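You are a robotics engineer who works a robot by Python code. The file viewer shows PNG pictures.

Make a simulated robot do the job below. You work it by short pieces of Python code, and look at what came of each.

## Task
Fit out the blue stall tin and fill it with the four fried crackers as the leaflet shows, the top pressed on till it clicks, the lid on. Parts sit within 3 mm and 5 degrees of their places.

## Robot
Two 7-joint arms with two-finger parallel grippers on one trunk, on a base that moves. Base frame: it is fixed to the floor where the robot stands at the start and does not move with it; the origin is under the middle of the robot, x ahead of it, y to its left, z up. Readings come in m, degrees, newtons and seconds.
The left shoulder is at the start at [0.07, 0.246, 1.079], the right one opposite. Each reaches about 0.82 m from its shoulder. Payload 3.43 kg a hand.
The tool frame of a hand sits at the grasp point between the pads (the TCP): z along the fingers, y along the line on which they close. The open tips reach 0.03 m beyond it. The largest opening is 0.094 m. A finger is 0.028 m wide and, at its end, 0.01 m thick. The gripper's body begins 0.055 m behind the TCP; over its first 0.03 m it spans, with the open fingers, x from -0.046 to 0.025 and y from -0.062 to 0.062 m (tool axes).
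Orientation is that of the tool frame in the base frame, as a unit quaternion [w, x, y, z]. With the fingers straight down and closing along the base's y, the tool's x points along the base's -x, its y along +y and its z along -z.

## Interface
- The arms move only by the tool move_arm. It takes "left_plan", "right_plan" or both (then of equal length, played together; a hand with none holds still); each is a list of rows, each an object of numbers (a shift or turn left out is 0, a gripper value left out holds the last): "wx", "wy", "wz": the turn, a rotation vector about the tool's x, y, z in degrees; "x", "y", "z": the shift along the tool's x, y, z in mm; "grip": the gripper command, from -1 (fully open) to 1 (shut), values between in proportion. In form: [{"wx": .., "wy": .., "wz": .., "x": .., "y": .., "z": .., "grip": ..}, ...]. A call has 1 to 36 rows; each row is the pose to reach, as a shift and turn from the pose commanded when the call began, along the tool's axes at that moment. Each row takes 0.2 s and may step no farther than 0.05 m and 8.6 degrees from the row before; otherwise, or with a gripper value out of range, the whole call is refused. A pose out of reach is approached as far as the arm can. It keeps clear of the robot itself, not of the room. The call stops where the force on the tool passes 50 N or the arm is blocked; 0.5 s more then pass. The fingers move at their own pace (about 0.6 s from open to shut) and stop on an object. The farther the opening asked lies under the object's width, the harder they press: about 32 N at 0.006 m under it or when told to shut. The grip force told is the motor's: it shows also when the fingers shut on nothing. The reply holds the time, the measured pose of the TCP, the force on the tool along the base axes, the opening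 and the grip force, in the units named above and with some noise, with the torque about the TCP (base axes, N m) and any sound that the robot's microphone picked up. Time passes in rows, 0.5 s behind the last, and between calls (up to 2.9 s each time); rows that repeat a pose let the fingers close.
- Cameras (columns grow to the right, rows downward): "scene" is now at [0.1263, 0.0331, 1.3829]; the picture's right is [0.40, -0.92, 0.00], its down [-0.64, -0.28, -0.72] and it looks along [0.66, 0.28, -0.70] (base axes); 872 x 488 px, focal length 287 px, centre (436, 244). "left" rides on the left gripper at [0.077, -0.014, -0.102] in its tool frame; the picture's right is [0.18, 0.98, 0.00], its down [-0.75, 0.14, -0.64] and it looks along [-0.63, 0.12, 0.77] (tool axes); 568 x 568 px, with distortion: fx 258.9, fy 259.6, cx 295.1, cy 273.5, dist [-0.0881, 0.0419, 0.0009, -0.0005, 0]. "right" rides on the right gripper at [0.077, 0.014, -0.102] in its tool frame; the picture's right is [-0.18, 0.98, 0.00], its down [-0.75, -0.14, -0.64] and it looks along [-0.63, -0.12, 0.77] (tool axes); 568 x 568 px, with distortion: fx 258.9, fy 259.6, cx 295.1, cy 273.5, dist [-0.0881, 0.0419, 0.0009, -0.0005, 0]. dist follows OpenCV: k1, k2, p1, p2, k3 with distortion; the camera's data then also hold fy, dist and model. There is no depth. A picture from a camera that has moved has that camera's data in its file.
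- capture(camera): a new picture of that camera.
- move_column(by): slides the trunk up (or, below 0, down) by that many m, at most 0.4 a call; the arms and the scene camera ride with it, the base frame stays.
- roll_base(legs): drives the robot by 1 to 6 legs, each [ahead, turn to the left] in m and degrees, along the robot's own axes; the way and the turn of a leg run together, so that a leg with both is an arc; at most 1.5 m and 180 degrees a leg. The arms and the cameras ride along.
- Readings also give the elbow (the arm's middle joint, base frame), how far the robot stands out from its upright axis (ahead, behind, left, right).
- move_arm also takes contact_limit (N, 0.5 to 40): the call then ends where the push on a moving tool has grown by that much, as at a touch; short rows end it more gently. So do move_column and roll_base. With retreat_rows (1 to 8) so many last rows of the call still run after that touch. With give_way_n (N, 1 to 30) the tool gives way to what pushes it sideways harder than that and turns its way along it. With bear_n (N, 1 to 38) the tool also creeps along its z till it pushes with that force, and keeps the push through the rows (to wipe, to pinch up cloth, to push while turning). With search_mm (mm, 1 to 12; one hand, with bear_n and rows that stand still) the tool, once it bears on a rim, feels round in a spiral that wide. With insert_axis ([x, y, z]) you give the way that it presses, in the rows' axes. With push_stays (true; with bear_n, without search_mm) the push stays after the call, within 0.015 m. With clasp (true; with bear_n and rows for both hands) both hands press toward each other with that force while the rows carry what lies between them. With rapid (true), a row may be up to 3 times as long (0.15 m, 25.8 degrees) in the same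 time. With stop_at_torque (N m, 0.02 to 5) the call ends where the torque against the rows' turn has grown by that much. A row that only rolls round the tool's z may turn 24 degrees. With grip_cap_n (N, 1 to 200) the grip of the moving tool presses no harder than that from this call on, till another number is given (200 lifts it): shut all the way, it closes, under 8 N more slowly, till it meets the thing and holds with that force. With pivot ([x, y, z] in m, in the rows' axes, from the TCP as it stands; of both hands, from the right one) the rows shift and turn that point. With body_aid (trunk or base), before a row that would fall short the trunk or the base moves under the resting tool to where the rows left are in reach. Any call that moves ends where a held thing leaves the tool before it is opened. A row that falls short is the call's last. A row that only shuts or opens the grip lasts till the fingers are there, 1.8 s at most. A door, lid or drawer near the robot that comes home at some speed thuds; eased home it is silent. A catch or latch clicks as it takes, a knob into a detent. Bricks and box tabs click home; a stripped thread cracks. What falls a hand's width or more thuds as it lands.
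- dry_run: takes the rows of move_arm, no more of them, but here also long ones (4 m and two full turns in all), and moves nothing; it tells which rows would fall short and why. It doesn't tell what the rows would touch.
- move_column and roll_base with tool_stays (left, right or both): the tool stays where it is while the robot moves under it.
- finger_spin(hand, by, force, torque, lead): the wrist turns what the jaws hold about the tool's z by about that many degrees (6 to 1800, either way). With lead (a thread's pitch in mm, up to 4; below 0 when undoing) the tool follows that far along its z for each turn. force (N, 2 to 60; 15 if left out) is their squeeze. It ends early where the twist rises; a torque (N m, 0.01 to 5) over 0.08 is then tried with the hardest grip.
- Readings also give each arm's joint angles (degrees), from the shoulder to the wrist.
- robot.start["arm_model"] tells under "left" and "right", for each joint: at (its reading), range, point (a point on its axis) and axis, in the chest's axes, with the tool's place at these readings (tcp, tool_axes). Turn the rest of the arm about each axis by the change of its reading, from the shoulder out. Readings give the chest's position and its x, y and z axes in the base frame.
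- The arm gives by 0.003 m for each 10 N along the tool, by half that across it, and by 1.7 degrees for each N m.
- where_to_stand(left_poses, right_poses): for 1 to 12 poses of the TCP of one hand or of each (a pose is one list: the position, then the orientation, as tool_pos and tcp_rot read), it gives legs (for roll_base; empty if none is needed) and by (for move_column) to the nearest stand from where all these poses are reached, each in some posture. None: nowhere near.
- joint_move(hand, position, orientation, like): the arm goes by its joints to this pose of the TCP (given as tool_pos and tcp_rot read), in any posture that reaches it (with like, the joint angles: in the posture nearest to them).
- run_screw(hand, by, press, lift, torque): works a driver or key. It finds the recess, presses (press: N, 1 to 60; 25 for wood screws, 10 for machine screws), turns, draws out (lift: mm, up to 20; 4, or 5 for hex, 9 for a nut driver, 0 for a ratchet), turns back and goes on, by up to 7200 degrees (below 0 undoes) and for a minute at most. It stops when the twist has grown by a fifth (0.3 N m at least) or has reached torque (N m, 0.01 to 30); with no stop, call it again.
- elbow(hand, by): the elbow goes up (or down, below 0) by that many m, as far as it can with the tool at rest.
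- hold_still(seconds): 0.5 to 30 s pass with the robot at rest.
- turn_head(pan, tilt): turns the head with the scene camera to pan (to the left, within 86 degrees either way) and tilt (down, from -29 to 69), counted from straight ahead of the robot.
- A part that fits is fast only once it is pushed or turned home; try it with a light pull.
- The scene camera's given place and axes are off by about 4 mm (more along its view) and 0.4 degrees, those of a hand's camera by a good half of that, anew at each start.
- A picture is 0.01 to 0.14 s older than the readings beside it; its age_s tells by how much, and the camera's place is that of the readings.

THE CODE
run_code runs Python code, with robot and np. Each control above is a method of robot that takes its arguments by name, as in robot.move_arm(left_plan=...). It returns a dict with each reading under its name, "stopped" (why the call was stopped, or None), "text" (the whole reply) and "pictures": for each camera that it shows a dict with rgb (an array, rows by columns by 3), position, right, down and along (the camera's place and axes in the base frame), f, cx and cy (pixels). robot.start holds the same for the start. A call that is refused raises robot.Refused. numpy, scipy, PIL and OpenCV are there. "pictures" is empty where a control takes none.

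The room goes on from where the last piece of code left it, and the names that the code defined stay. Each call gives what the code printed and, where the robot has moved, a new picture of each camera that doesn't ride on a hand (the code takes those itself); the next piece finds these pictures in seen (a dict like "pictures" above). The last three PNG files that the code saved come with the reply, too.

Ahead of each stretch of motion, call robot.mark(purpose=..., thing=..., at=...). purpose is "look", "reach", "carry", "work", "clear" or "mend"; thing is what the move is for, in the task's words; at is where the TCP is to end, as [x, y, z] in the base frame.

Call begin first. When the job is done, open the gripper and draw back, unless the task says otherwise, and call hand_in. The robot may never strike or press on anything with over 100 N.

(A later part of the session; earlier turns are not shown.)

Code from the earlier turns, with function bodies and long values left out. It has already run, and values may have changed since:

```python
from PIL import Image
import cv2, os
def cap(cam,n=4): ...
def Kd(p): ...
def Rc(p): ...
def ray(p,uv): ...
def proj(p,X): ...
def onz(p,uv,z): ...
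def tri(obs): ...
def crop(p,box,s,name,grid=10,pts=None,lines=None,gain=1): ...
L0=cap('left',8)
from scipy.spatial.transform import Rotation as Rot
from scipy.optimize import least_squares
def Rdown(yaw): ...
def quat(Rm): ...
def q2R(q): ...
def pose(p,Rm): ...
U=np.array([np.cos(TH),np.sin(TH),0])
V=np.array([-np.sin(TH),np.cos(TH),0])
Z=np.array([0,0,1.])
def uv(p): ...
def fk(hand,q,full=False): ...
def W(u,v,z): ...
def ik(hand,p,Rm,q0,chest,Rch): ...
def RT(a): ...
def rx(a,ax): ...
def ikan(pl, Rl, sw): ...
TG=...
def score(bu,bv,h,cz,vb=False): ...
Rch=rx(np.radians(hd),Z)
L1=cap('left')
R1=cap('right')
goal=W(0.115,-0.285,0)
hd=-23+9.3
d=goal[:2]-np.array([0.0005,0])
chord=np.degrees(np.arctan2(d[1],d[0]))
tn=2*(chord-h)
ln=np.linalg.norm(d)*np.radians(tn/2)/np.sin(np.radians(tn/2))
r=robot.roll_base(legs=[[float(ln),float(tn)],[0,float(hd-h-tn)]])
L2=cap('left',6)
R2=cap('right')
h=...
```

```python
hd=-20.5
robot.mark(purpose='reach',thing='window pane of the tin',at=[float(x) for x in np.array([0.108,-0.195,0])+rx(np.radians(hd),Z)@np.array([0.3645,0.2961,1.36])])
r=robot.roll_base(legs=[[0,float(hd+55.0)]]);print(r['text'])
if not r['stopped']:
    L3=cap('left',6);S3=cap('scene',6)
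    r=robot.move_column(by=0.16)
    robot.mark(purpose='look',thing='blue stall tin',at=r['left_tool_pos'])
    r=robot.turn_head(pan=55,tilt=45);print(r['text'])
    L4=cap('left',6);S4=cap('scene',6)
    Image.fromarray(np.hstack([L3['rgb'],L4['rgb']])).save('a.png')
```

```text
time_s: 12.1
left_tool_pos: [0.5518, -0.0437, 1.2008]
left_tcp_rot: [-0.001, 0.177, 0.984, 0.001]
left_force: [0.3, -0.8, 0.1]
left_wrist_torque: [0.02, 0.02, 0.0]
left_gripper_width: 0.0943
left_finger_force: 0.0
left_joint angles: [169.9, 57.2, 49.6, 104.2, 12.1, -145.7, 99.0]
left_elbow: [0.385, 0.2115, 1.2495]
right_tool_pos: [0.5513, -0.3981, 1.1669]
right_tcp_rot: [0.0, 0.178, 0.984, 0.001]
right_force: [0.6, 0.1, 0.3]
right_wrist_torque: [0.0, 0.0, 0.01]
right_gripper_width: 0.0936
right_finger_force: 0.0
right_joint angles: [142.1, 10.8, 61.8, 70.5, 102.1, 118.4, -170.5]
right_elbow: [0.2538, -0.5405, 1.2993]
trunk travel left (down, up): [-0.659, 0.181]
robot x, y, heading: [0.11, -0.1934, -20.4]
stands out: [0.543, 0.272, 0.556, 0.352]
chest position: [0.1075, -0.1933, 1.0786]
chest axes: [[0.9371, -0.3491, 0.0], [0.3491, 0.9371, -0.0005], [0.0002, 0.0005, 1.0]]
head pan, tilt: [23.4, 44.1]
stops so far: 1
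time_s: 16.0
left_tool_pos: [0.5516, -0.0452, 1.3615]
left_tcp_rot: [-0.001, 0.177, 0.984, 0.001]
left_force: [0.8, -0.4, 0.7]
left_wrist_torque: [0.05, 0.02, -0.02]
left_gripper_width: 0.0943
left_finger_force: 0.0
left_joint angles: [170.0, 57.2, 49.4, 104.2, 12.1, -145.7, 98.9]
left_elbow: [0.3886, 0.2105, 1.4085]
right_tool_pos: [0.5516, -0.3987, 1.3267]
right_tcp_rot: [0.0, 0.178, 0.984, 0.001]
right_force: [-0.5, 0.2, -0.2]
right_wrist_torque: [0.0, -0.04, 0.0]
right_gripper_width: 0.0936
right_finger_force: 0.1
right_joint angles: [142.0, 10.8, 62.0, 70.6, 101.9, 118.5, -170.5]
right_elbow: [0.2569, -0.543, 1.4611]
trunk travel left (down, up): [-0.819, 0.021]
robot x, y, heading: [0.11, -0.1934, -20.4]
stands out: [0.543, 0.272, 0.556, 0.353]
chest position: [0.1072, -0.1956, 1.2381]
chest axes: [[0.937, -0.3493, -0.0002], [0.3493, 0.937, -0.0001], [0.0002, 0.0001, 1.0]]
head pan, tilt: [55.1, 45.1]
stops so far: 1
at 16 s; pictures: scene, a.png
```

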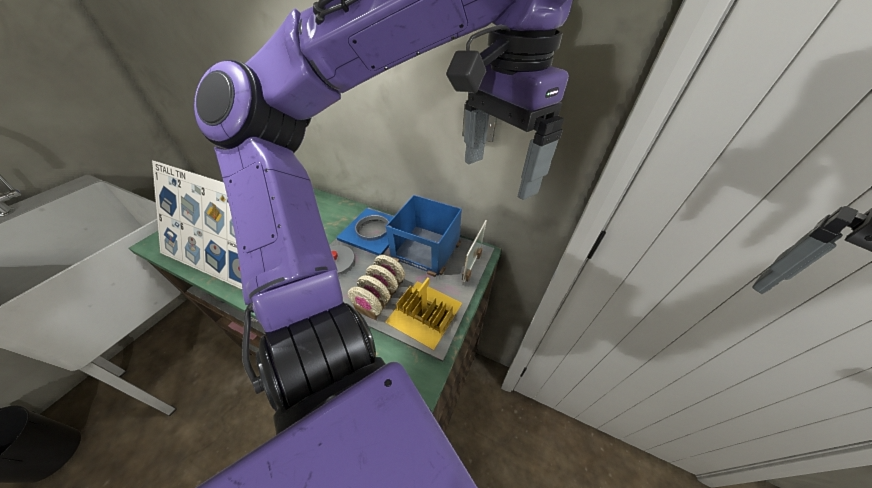

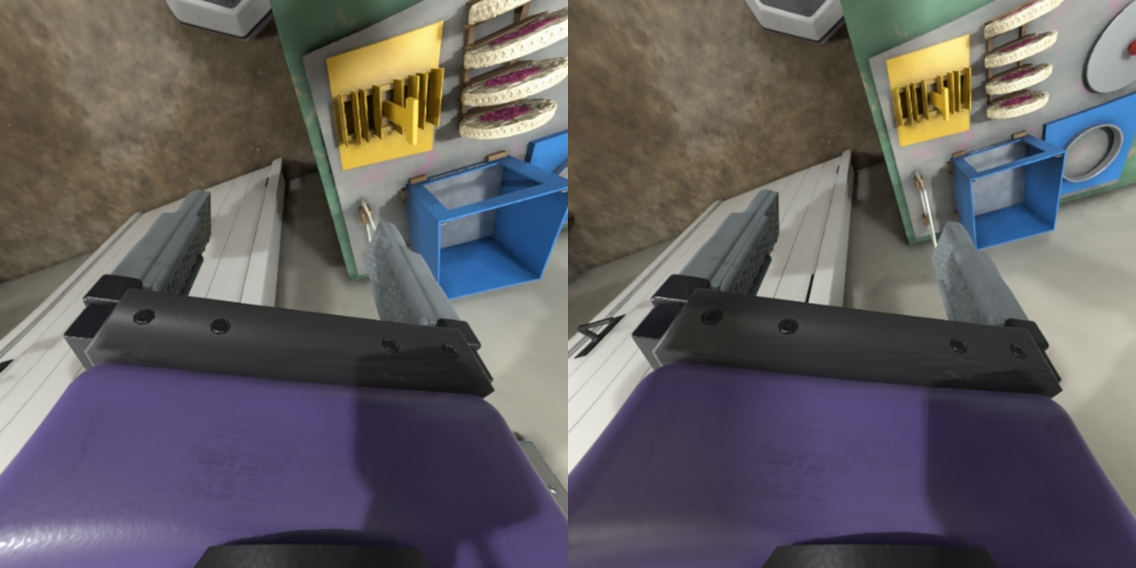

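```python
from scipy.spatial.transform import Slerp
from scipy.interpolate import PchipInterpolator
ps=[robot.capture(camera='left') for i in range(6)]
print(ps[0]['text'],ps[0]['taken'])
for p in ps: p=p['pictures']['left'];print(p['position'],p['along'],p['right'])
def orth(M):
    u,s,vt=np.linalg.svd(M);return u@vt
for p,rr in((L0,robot.start),(L4,r)):
    Rt=q2R(rr['left_tcp_rot']);print(Rt.T@(p['position']-rr['left_tool_pos']),Rc(p)@Rt)
```

```text
taken 
[ 0.4736 -0.0316  1.4632] [ 0.6333 -0.1097 -0.7661] [ 0.1696  0.9855 -0.0008]
[ 0.4736 -0.0316  1.4632] [ 0.6333 -0.1097 -0.7661] [ 0.1696  0.9855 -0.0008]
[ 0.4736 -0.0316  1.4632] [ 0.6333 -0.1097 -0.7661] [ 0.1696  0.9855 -0.0008]
[ 0.4736 -0.0316  1.4632] [ 0.6333 -0.1097 -0.7661] [ 0.1696  0.9855 -0.0008]
[ 0.4736 -0.0316  1.4632] [ 0.6333 -0.1097 -0.7661] [ 0.1696  0.9855 -0.0008]
[ 0.4736 -0.0316  1.4632] [ 0.6333 -0.1097 -0.7661] [ 0.1696  0.9855 -0.0008]
[ 0.077  -0.0135 -0.1027] [[ 0.1844  0.9829  0.0006]
 [-0.7534  0.1418 -0.6422]
 [-0.6312  0.1179  0.7666]]
[ 0.0781 -0.0143 -0.1015] [[ 0.1845  0.9828  0.0028]
 [-0.7514  0.1429 -0.6443]
 [-0.6336  0.1166  0.7648]]
at 16 s; pictures: none, as the robot has not moved
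```

```python
LOG=[(L0,robot.start),(L4,r)]
def mount():
    global CP,CR
    CP=np.mean([q2R(rr['left_tcp_rot']).T@(p['position']-rr['left_tool_pos']) for p,rr in LOG],0)
    CR=orth(np.mean([Rc(p)@q2R(rr['left_tcp_rot']) for p,rr in LOG],0))
mount();print(CP,CR)
def tool(p):
    Rt=orth(Rc(p).T@CR);return p['position']-Rt@CP,Rt
def here(): return tool(robot.capture(camera='left')['pictures']['left'])
def yaw_of(Rt): return np.degrees(np.arctan2(-Rt[1,0],-Rt[0,0]))-9.3
def G(w): return float(np.clip(1-2*w/0.094,-1,1))
CMD=list(here())
def row(p,Rm,g=None,base=None):
    p0,R0_=base or CMD
    d=R0_.T@(p-p0)*1000;w=np.degrees(Rot.from_matrix(R0_.T@Rm).as_rotvec())
    o=dict(x=float(d[0]),y=float(d[1]),z=float(d[2]),wx=float(w[0]),wy=float(w[1]),wz=float(w[2]))
    if g is not None:o['grip']=float(g)
    return o
def path(wps,step=0.03,astep=6.5,nmin=3):
    # smooth path from commanded pose through waypoints [(p,R)], eased at both ends
    Ps=np.array([CMD[0]]+[w[0] for w in wps]);Ws=np.array([np.zeros(3)]+[np.degrees(Rot.from_matrix(CMD[1].T@w[1]).as_rotvec()) for w in wps])
    seg=np.maximum(np.maximum(np.linalg.norm(np.diff(Ps,axis=0),axis=1)/step,np.linalg.norm(np.diff(Ws,axis=0),axis=1)/astep),1e-3)
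    s=np.r_[0,np.cumsum(seg)];f=PchipInterpolator(s,np.hstack([Ps,Ws]))
    Y=f(np.linspace(0,s[-1],600));c=np.r_[0,np.cumsum(np.maximum(np.linalg.norm(np.diff(Y[:,:3],axis=0),axis=1)/step,np.linalg.norm(np.diff(Y[:,3:],axis=0),axis=1)/astep)+1e-9)]
    n=max(nmin,int(np.ceil(c[-1]+2)));v=np.minimum(1,np.minimum(np.arange(1,n+1),np.arange(n,0,-1))/3);t=np.cumsum(v)/v.sum()*c[-1]
    Y=f(np.interp(t,c,np.linspace(0,s[-1],600)))
    return [(y[:3],CMD[1]@Rot.from_rotvec(np.radians(y[3:])).as_matrix()) for y in Y]
def show(r):
    p,Rt=here()
    print('t',r['time_s'],'TCP uvz',uv(p),'yaw',round(yaw_of(Rt),2),'lean',np.degrees(uv(Rt[:,2])[:2]).round(2),'cmd',uv(CMD[0]),round(yaw_of(CMD[1]),2))
    print(' F',uv(np.array(r['left_force'])).round(1),'T',uv(np.array(r['left_wrist_torque'])).round(2),'w',r['left_gripper_width'],'gf',r['left_finger_force'],'q',r['left_joint angles'],'elbow',uv(np.array(r['left_elbow'])).round(2),'chest z',r['chest position'][2])
    known=set(robot.start.keys())
    for l in r['text'].split('\n'):
        if l.split(':')[0] not in known: print(' >',l)
def run(poses,g=None,**kw):
    global r
    gs=g if isinstance(g,list) else [g]*len(poses)
    r=robot.move_arm(left_plan=[row(p,Rm,gg) for (p,Rm),gg in zip(poses,gs)],**kw)
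    LOG.append((robot.capture(camera='left')['pictures']['left'],{k:v for k,v in r.items() if k!='pictures'}))
    if r['stopped'] or 'bear_n' in kw or 'give_way_n' in kw: CMD[:]=here()
    else: CMD[:]=[np.array(poses[-1][0]),poses[-1][1]]
    show(r);return r
def dry(poses): print(robot.dry_run(left_plan=[row(p,Rm) for p,Rm in poses])['text'])
def mark(pu,th,p): robot.mark(purpose=pu,thing=th,at=[float(x) for x in p])
print(uv(CMD[0]),yaw_of(CMD[1]))
dry([(W(*p),RT(a)) for p,a in [((.72,-.06,1.16),-5)]+list(TG.values())])
```

```text
[ 0.0776 -0.0139 -0.1021] [[ 0.1844  0.9828  0.0017]
 [-0.7523  0.1423 -0.6432]
 [-0.6324  0.1173  0.7657]]
[ 0.5365 -0.134   1.361 ] -29.693897451880343
every row is in reach
at 16 s; pictures: scene
```

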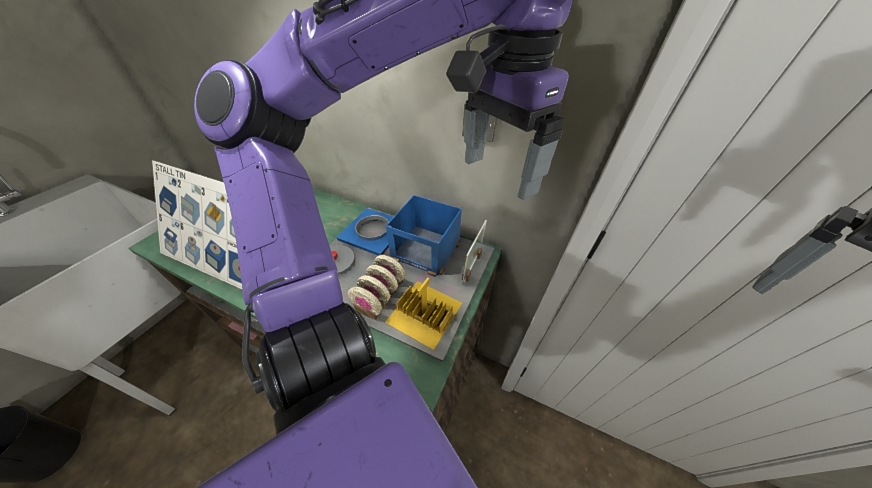

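```python
mark('reach','window pane',W(.77,-.055,1.0))
ps=path([(W(.71,-.065,1.18),RT(-10))])
run(ps,G(0.03))
L5=cap('left',6);S5=cap('scene',4)
crop(L5,(200,0,568,320),4,'a.png',20)
```

```text
t 18.6 TCP uvz [ 0.7109 -0.0647  1.1792] yaw -10.15 lean [-0.02  0.02] cmd [ 0.71  -0.065  1.18 ] -10.0
 F [ 0.4 -0.1  0. ] T [0.03 0.01 0.  ] w 0.0298 gf 0.2 q [139.3, 71.9, 51.9, 93.2, -33.5, -122.2, 79.3] elbow [0.46 0.16 1.31] chest z 1.2376
 > left joints allow a turn about the tool's z of: [260.0, -170.0]
 > stops so far: 1
at 19 s; pictures: scene, a.png
```

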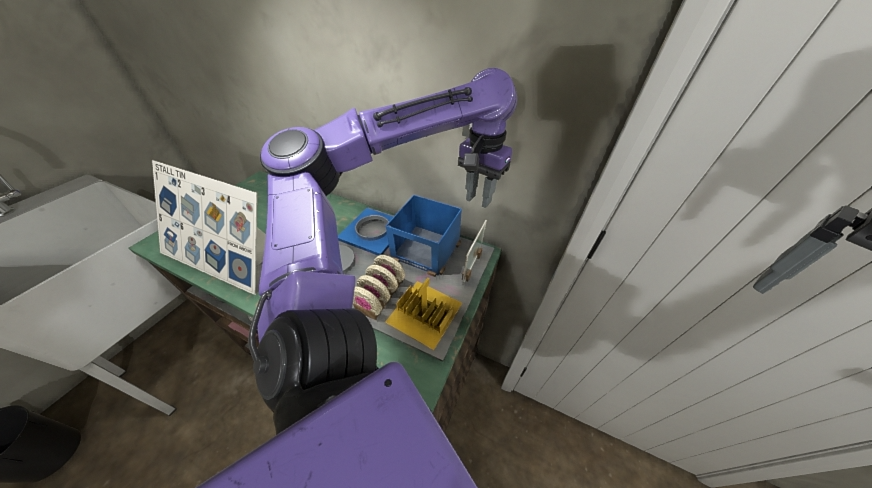

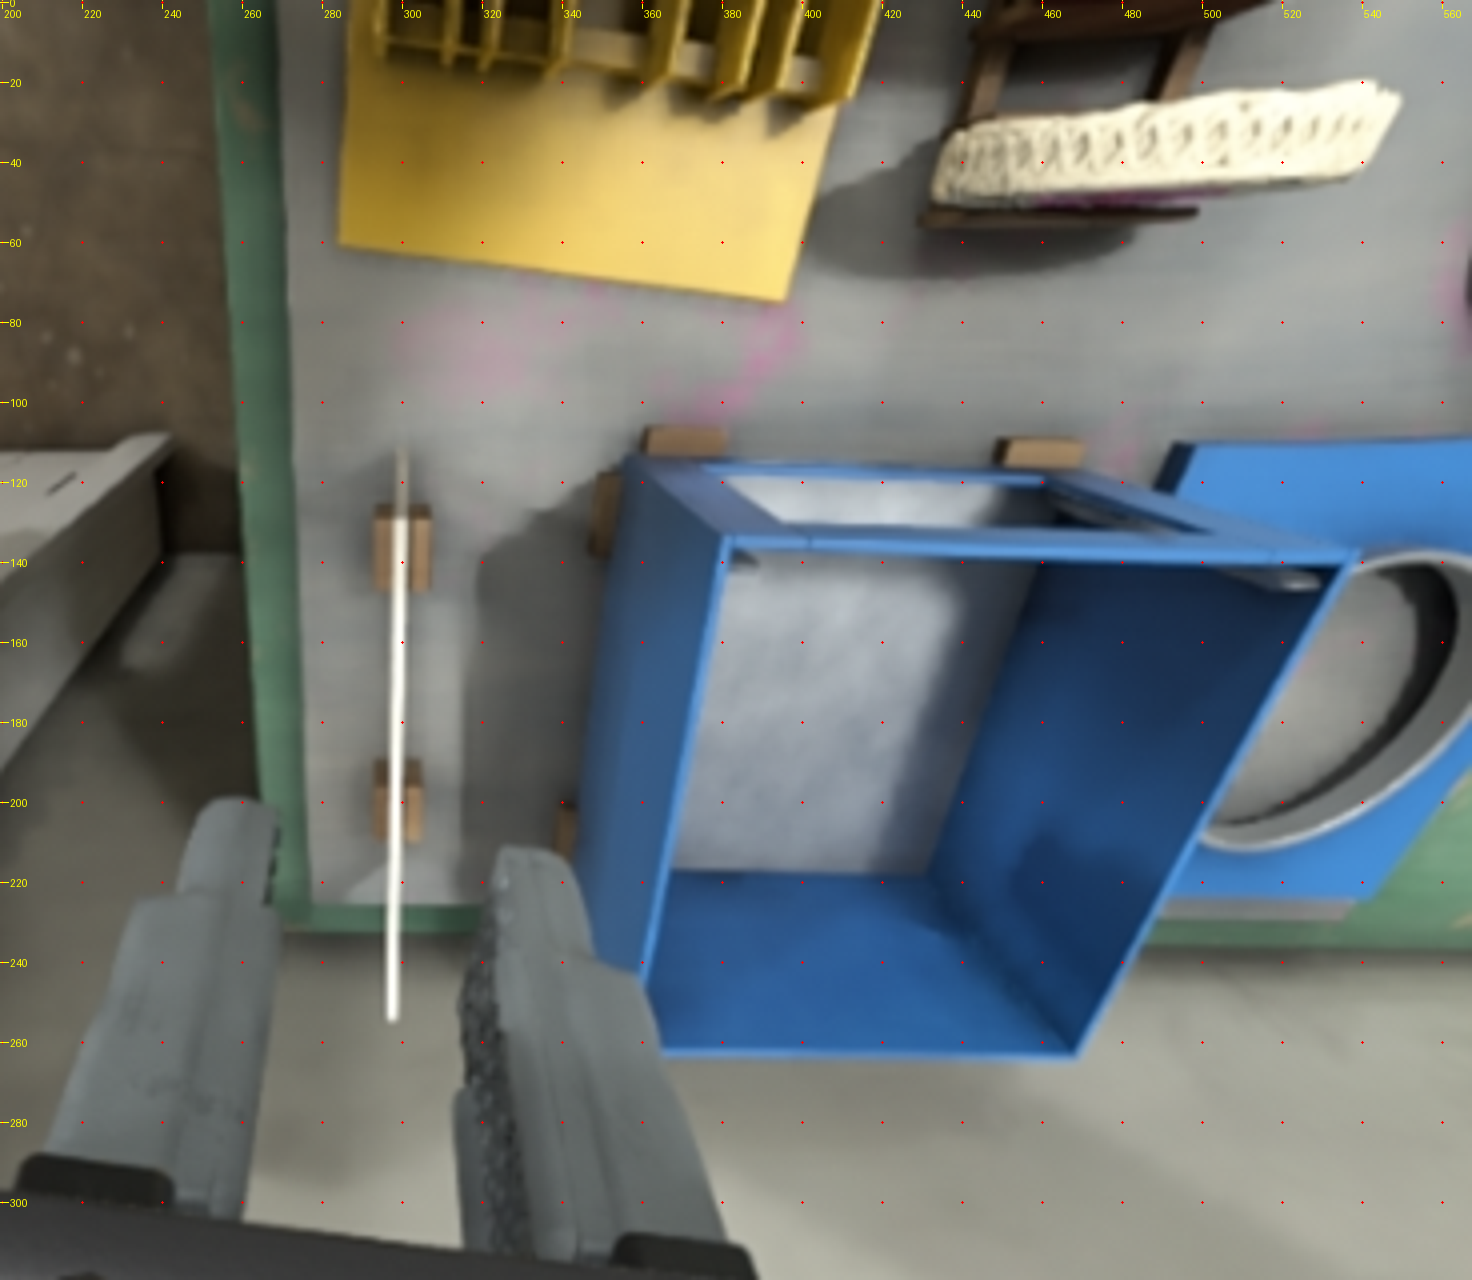

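```python
crop(L3,(290,0,568,310),5,'a.png',10)
crop(L4,(290,0,568,260),5,'b.png',10)
crop(L5,(350,100,550,170),8,'c.png',10,gain=1.3)
```

```text
at 19 s; pictures: a.png, b.png, c.png
```

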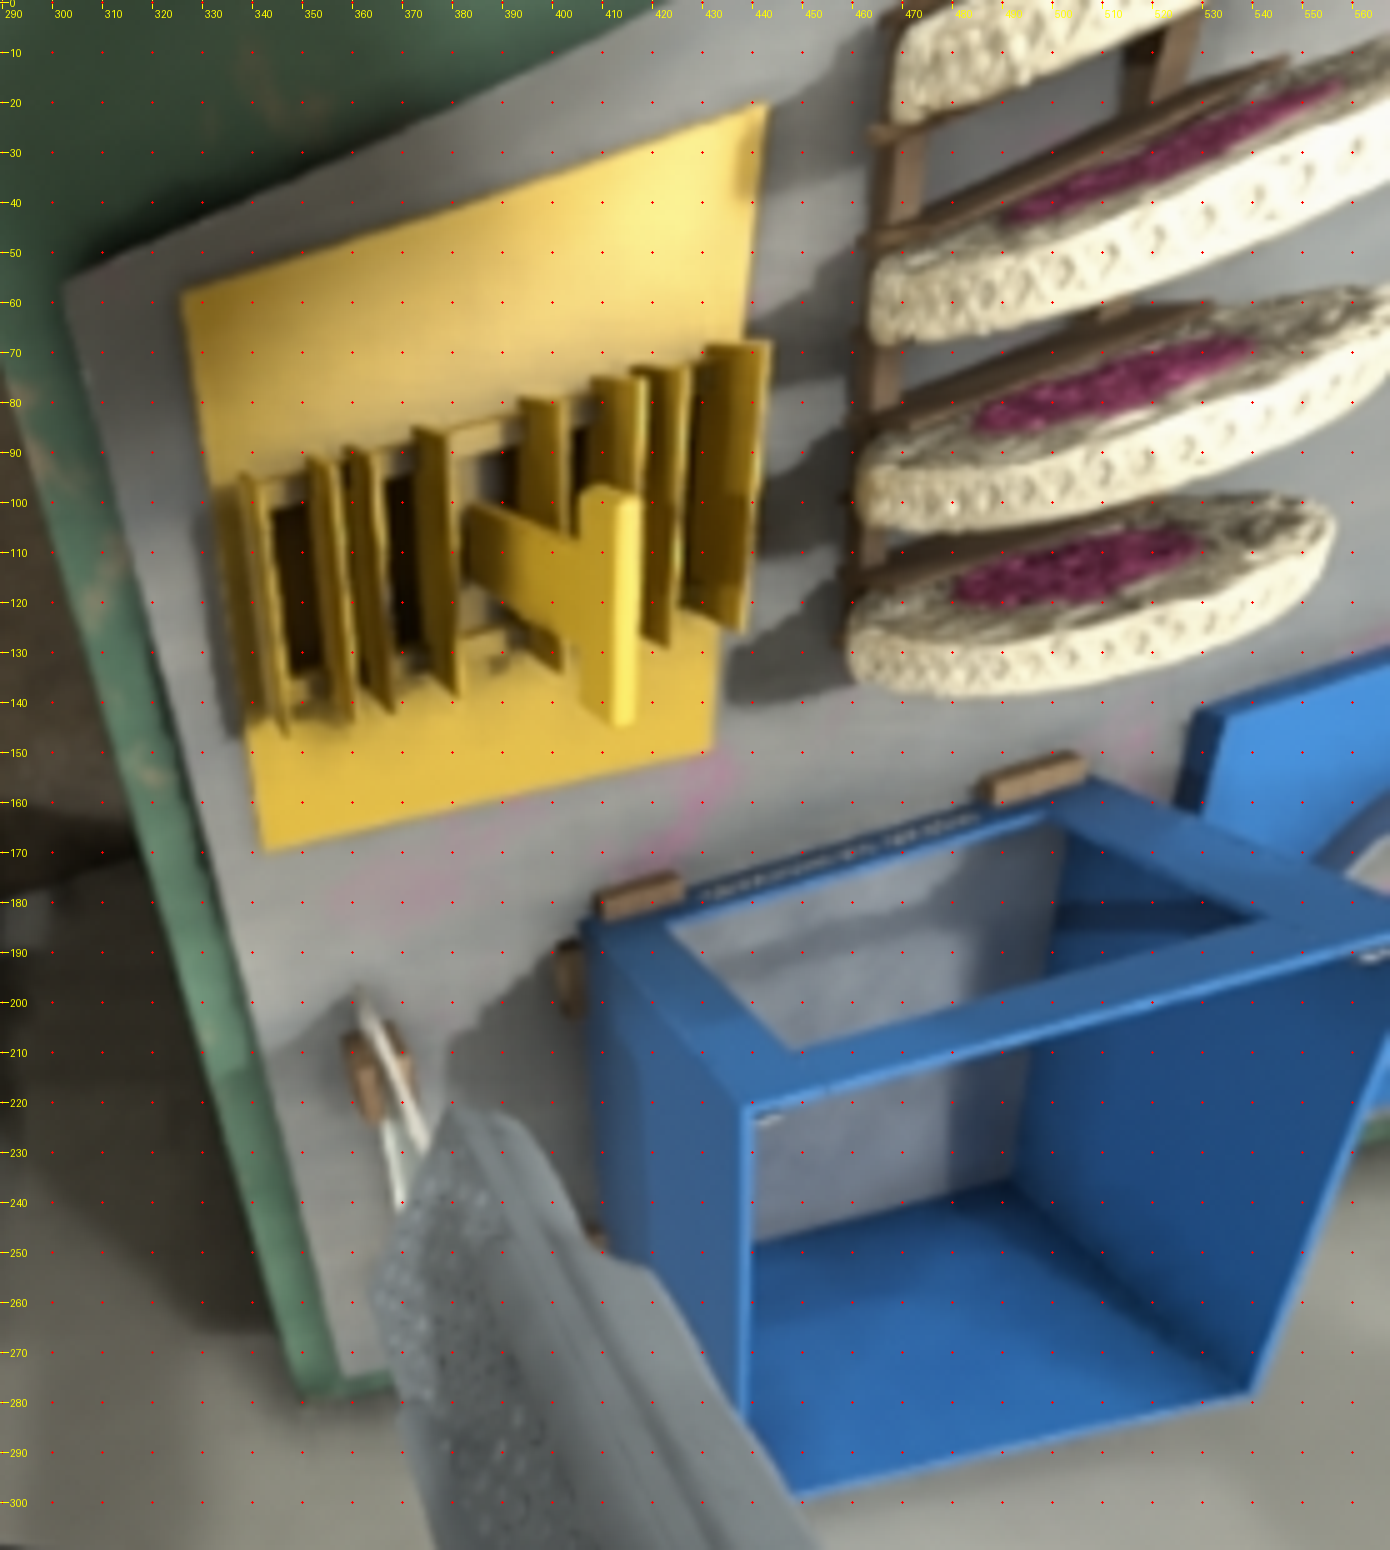

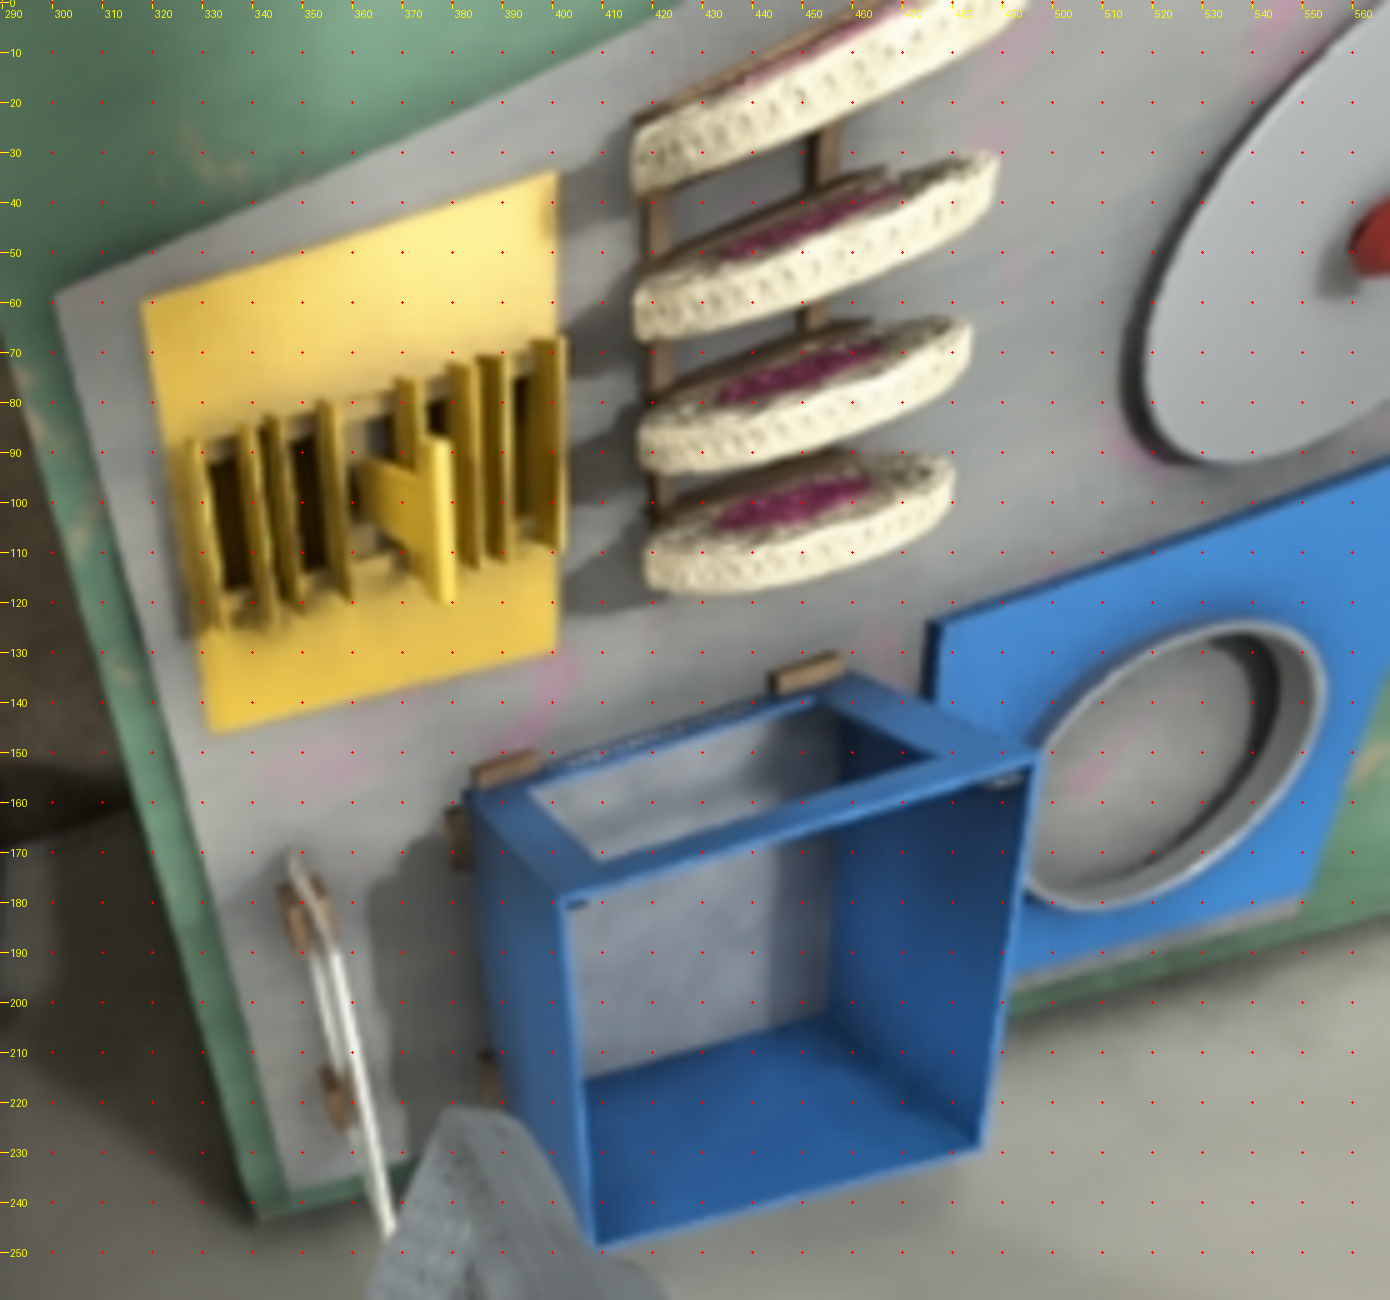

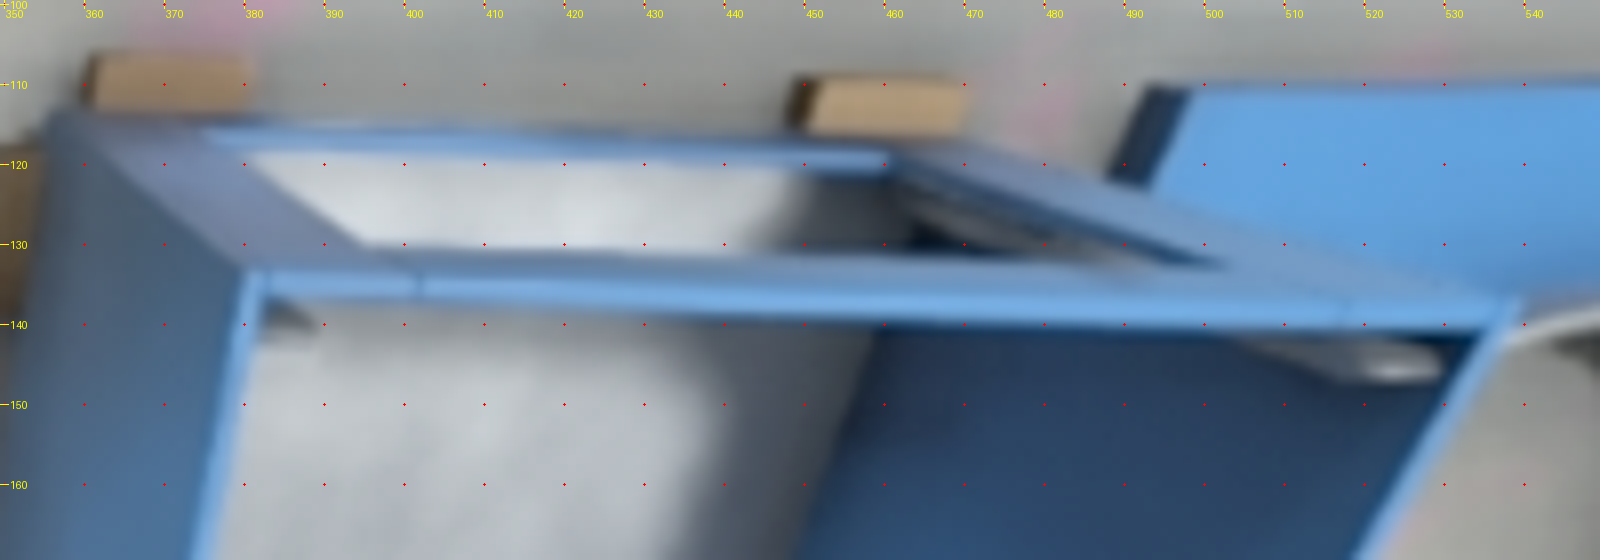

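```python
from scipy.ndimage import map_coordinates, gaussian_filter1d
mount()
B2U=np.array([U,V,Z])
PAR=dict(hx=0,hy=0,hz=0,ax=0,ay=0,az=0, tu=.782,tv=.115,ty=0,ta=.085,tb=.085,tz=.988, ru=.557,rv=.006,ry=-4.5,ra=.078,rb=.075,rz=.858,
 bu=.665,bv=.157,by=0,ba=.205,bb=.25,bz=.856, pu=.77,pv=-.055,py=0,pa=.082,pz=.983, ou=.76,ov=.315,oy=0,oa=.09,oz=.87,cr=.055,cz=.885,ha=.024,hz_=.978)
PRI=dict(hx=(0,.0023),hy=(0,.0023),hz=(0,.0028),ax=(0,.25),ay=(0,.25),az=(0,.25))
VIEW=dict(L0=L0,L3=L3,L4=L4,L5=L5)
def corr(p,Q=None):
    Q=Q or PAR;t,Rt=tool(p);o=dict(p)
    o['position']=p['position']+Rt@np.array([Q['hx'],Q['hy'],Q['hz']])
    Rm=Rc(p)@Rot.from_rotvec(Rt@np.radians([Q['ax'],Q['ay'],Q['az']])).as_matrix().T
    o['right'],o['down'],o['along']=Rm;return o
def loc(Q,o,a,b,z):
    y=np.radians(Q[o+'y']);return W(Q[o+'u']+a*np.cos(y)-b*np.sin(y),Q[o+'v']+a*np.sin(y)+b*np.cos(y),z)
SG=dict(FR=(-1,-1),FL=(-1,1),BL=(1,1),BR=(1,-1))
def cn(o,c): return lambda Q: loc(Q,o,SG[c][0]*Q[o+'a'],SG[c][1]*Q.get(o+'b',Q[o+'a']),Q[o+'z'])
pF=lambda Q:loc(Q,'p',-Q['pa'],0,Q['pz']);pB=lambda Q:loc(Q,'p',Q['pa'],0,Q['pz'])
PTS=[]
def addp(v,f,px,s=0.5): PTS.append((v,f,np.array(px,float),s))
for v,o,c,px in [('L3','t','FR',(439,221)),('L3','t','BL',(540,278.3)),('L4','t','FR',(402,178.3)),('L4','t','FL',(496.5,151)),('L4','t','BL',(486.5,229.5)),('L4','t','BR',(408.2,248.5)),
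 ('L5','t','FR',(381.2,134.7)),('L5','t','FL',(537.3,138.4)),('L5','t','BL',(468.5,263.5)),
 ('L0','r','FR',(122,165.5)),('L0','r','FL',(209.5,173.7)),('L0','r','BL',(215.5,248)),
 ('L3','r','FR',(325.7,58)),('L3','r','FL',(443.5,19.7)),('L3','r','BL',(432,149.5)),('L3','r','BR',(342.4,169.8)),
 ('L4','r','FR',(317.8,60)),('L4','r','FL',(401.3,33.2)),('L4','r','BL',(400.7,129.8)),('L4','r','BR',(332,146.4)),
 ('L5','r','BL',(395.7,74.7)),('L5','r','BR',(284,60.5)),
 ('L0','b','FR',(103,158)),('L0','b','FL',(398.5,163.5)),('L3','b','FR',(302,56.7)),('L4','b','FR',(300,58.5)),('L3','b','BR',(358.5,274.5)),('L4','b','BR',(348,237.7)),('L5','b','BR',(277.3,225.5)),
 ('L0','o','FR',(288,267.5)),('L3','o','FR',(534.8,142.7)),('L4','o','FR',(478.3,124.3)),('L5','o','FR',(498.6,110.6)),('L4','o','BL',(551,177.5)),('L5','o','BL',(542,223.5))]: addp(v,cn(o,c),px)
addp('L5',pF,(299.7,129));addp('L5',pB,(297.5,254.7));addp('L4',pF,(356.3,190),1)
addp('L3',lambda Q:loc(Q,'r',-Q['ha'],0,Q['hz_']),(415.3,99.3));addp('L3',lambda Q:loc(Q,'r',Q['ha'],0,Q['hz_']),(414.2,144.5))
addp('L4',lambda Q:loc(Q,'r',-Q['ha'],0,Q['hz_']),(377.2,87.5));addp('L4',lambda Q:loc(Q,'r',Q['ha'],0,Q['hz_']),(379.2,120.2))
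LINES=[];EXTRA=[]
def rays_cam(p,px):
    K,d=Kd(p);x=cv2.undistortPointsIter(np.array(px,float).reshape(-1,1,2),K,d,None,None,(3,50,1e-9)).reshape(-1,2);return np.c_[x,np.ones(len(x))]
def solve(free=None,vb=True):
    keys=list(free or PAR);x0=np.array([PAR[k] for k in keys],float)
    def parts(x):
        Q=dict(PAR);Q.update(zip(keys,x));C={v:corr(p,Q) for v,p in VIEW.items()};out=[]
        for v,f,px,s in PTS: out.append((proj(C[v],f(Q))[0]-px)/s)
        for v,fa,fb,rc,s,nm in LINES:
            c=C[v];n=Rc(c)@np.cross(fa(Q)-c['position'],fb(Q)-c['position']);out.append(rc@n/np.linalg.norm(n[:2])*259/s)
        for f in EXTRA: out.append(np.atleast_1d(f(Q,C)))
        out.append(np.array([(Q[k]-m)/s for k,(m,s) in PRI.items()]));out.append((x-x0)*0.01);return out
    s=least_squares(lambda x:np.concatenate(parts(x)),x0,loss='soft_l1',x_scale='jac',diff_step=None)
    PAR.update(zip(keys,map(float,s.x)));sd=np.sqrt(np.diag(np.linalg.pinv(s.jac.T@s.jac)))
    if vb:
        print(', '.join(f'{k}={PAR[k]:.4f}({e:.4f})' for k,e in zip(keys,sd)))
        o=parts(s.x);print('pts',[(p[0],tuple(map(float,p[2])),(e*p[3]).round(1)) for p,e in zip(PTS,o) if np.linalg.norm(e)*p[3]>0.8])
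        if LINES: print('lines',[(l[0],l[5],(e*l[4]).round(1)) for l,e in zip(LINES,o[len(PTS):]) if np.abs(e).max()*l[4]>0.45])
        print('cost',s.cost,len(s.fun))
solve()
```

```text
hx=-0.0020(0.0014), hy=0.0017(0.0018), hz=-0.0000(0.0028), ax=-0.1761(0.1148), ay=-0.0474(0.0856), az=0.2544(0.0854), tu=0.7756(0.0017), tv=0.1099(0.0016), ty=-0.2090(0.2003), ta=0.0837(0.0007), tb=0.0836(0.0006), tz=0.9899(0.0034), ru=0.5582(0.0013), rv=0.0052(0.0014), ry=-5.2133(0.1360), ra=0.0792(0.0002), rb=0.0757(0.0003), rz=0.8528(0.0030), bu=0.6708(0.0017), bv=0.1605(0.0017), by=-0.2310(0.1082), ba=0.2096(0.0007), bb=0.2548(0.0006), bz=0.8487(0.0032), pu=0.7723(0.0039), pv=-0.0583(0.0016), py=-0.2651(0.3200), pa=0.0824(0.0021), pz=0.9774(0.0083), ou=0.7707(0.0016), ov=0.3147(0.0018), oy=-0.1538(0.1746), oa=0.0886(0.0005), oz=0.8662(0.0031), cr=0.0550(100.0000), cz=0.8850(100.0000), ha=0.0235(0.0004), hz_=0.9788(0.0032)
pts [('L3', (540.0, 278.3), array([-0.7, -0.6])), ('L4', (402.0, 178.3), array([0.3, 1.3])), ('L4', (496.5, 151.0), array([ 0.8, -0.3])), ('L4', (486.5, 229.5), array([-0.8, -0.4])), ('L4', (408.2, 248.5), array([0.1, 0.9])), ('L4', (377.2, 87.5), array([0.9, 0.4]))]
cost 16.37957713330246 128
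at 19 s; pictures: none, as the robot has not moved
```

```python
run(path([(W(.771,-.058,1.05),RT(-0.25))]))
L6=cap('left',6);VIEW['L6']=L6
c=corr(L6)
crop(c,(200,0,568,320),4,'a.png',20,pts=[pF(PAR),pB(PAR)]+[cn('t',k)(PAR) for k in SG])
crop(c,(440,20,568,110),10,'b.png',10,pts=[cn('t',k)(PAR) for k in SG])
```

```text
t 20.7 TCP uvz [ 0.772  -0.0572  1.0507] yaw -0.38 lean [ 0.09 -0.27] cmd [ 0.771 -0.058  1.05 ] -0.25
 F [ 0.4 -0.3  0.9] T [ 0.01 -0.01 -0.01] w 0.0298 gf 0.0 q [119.7, 66.5, 50.6, 80.6, -47.5, -96.1, 67.5] elbow [0.5  0.13 1.29] chest z 1.2378
 > left joints allow a turn about the tool's z of: [240.0, -170.0]
 > stops so far: 1
at 21 s; pictures: scene, a.png, b.png
```

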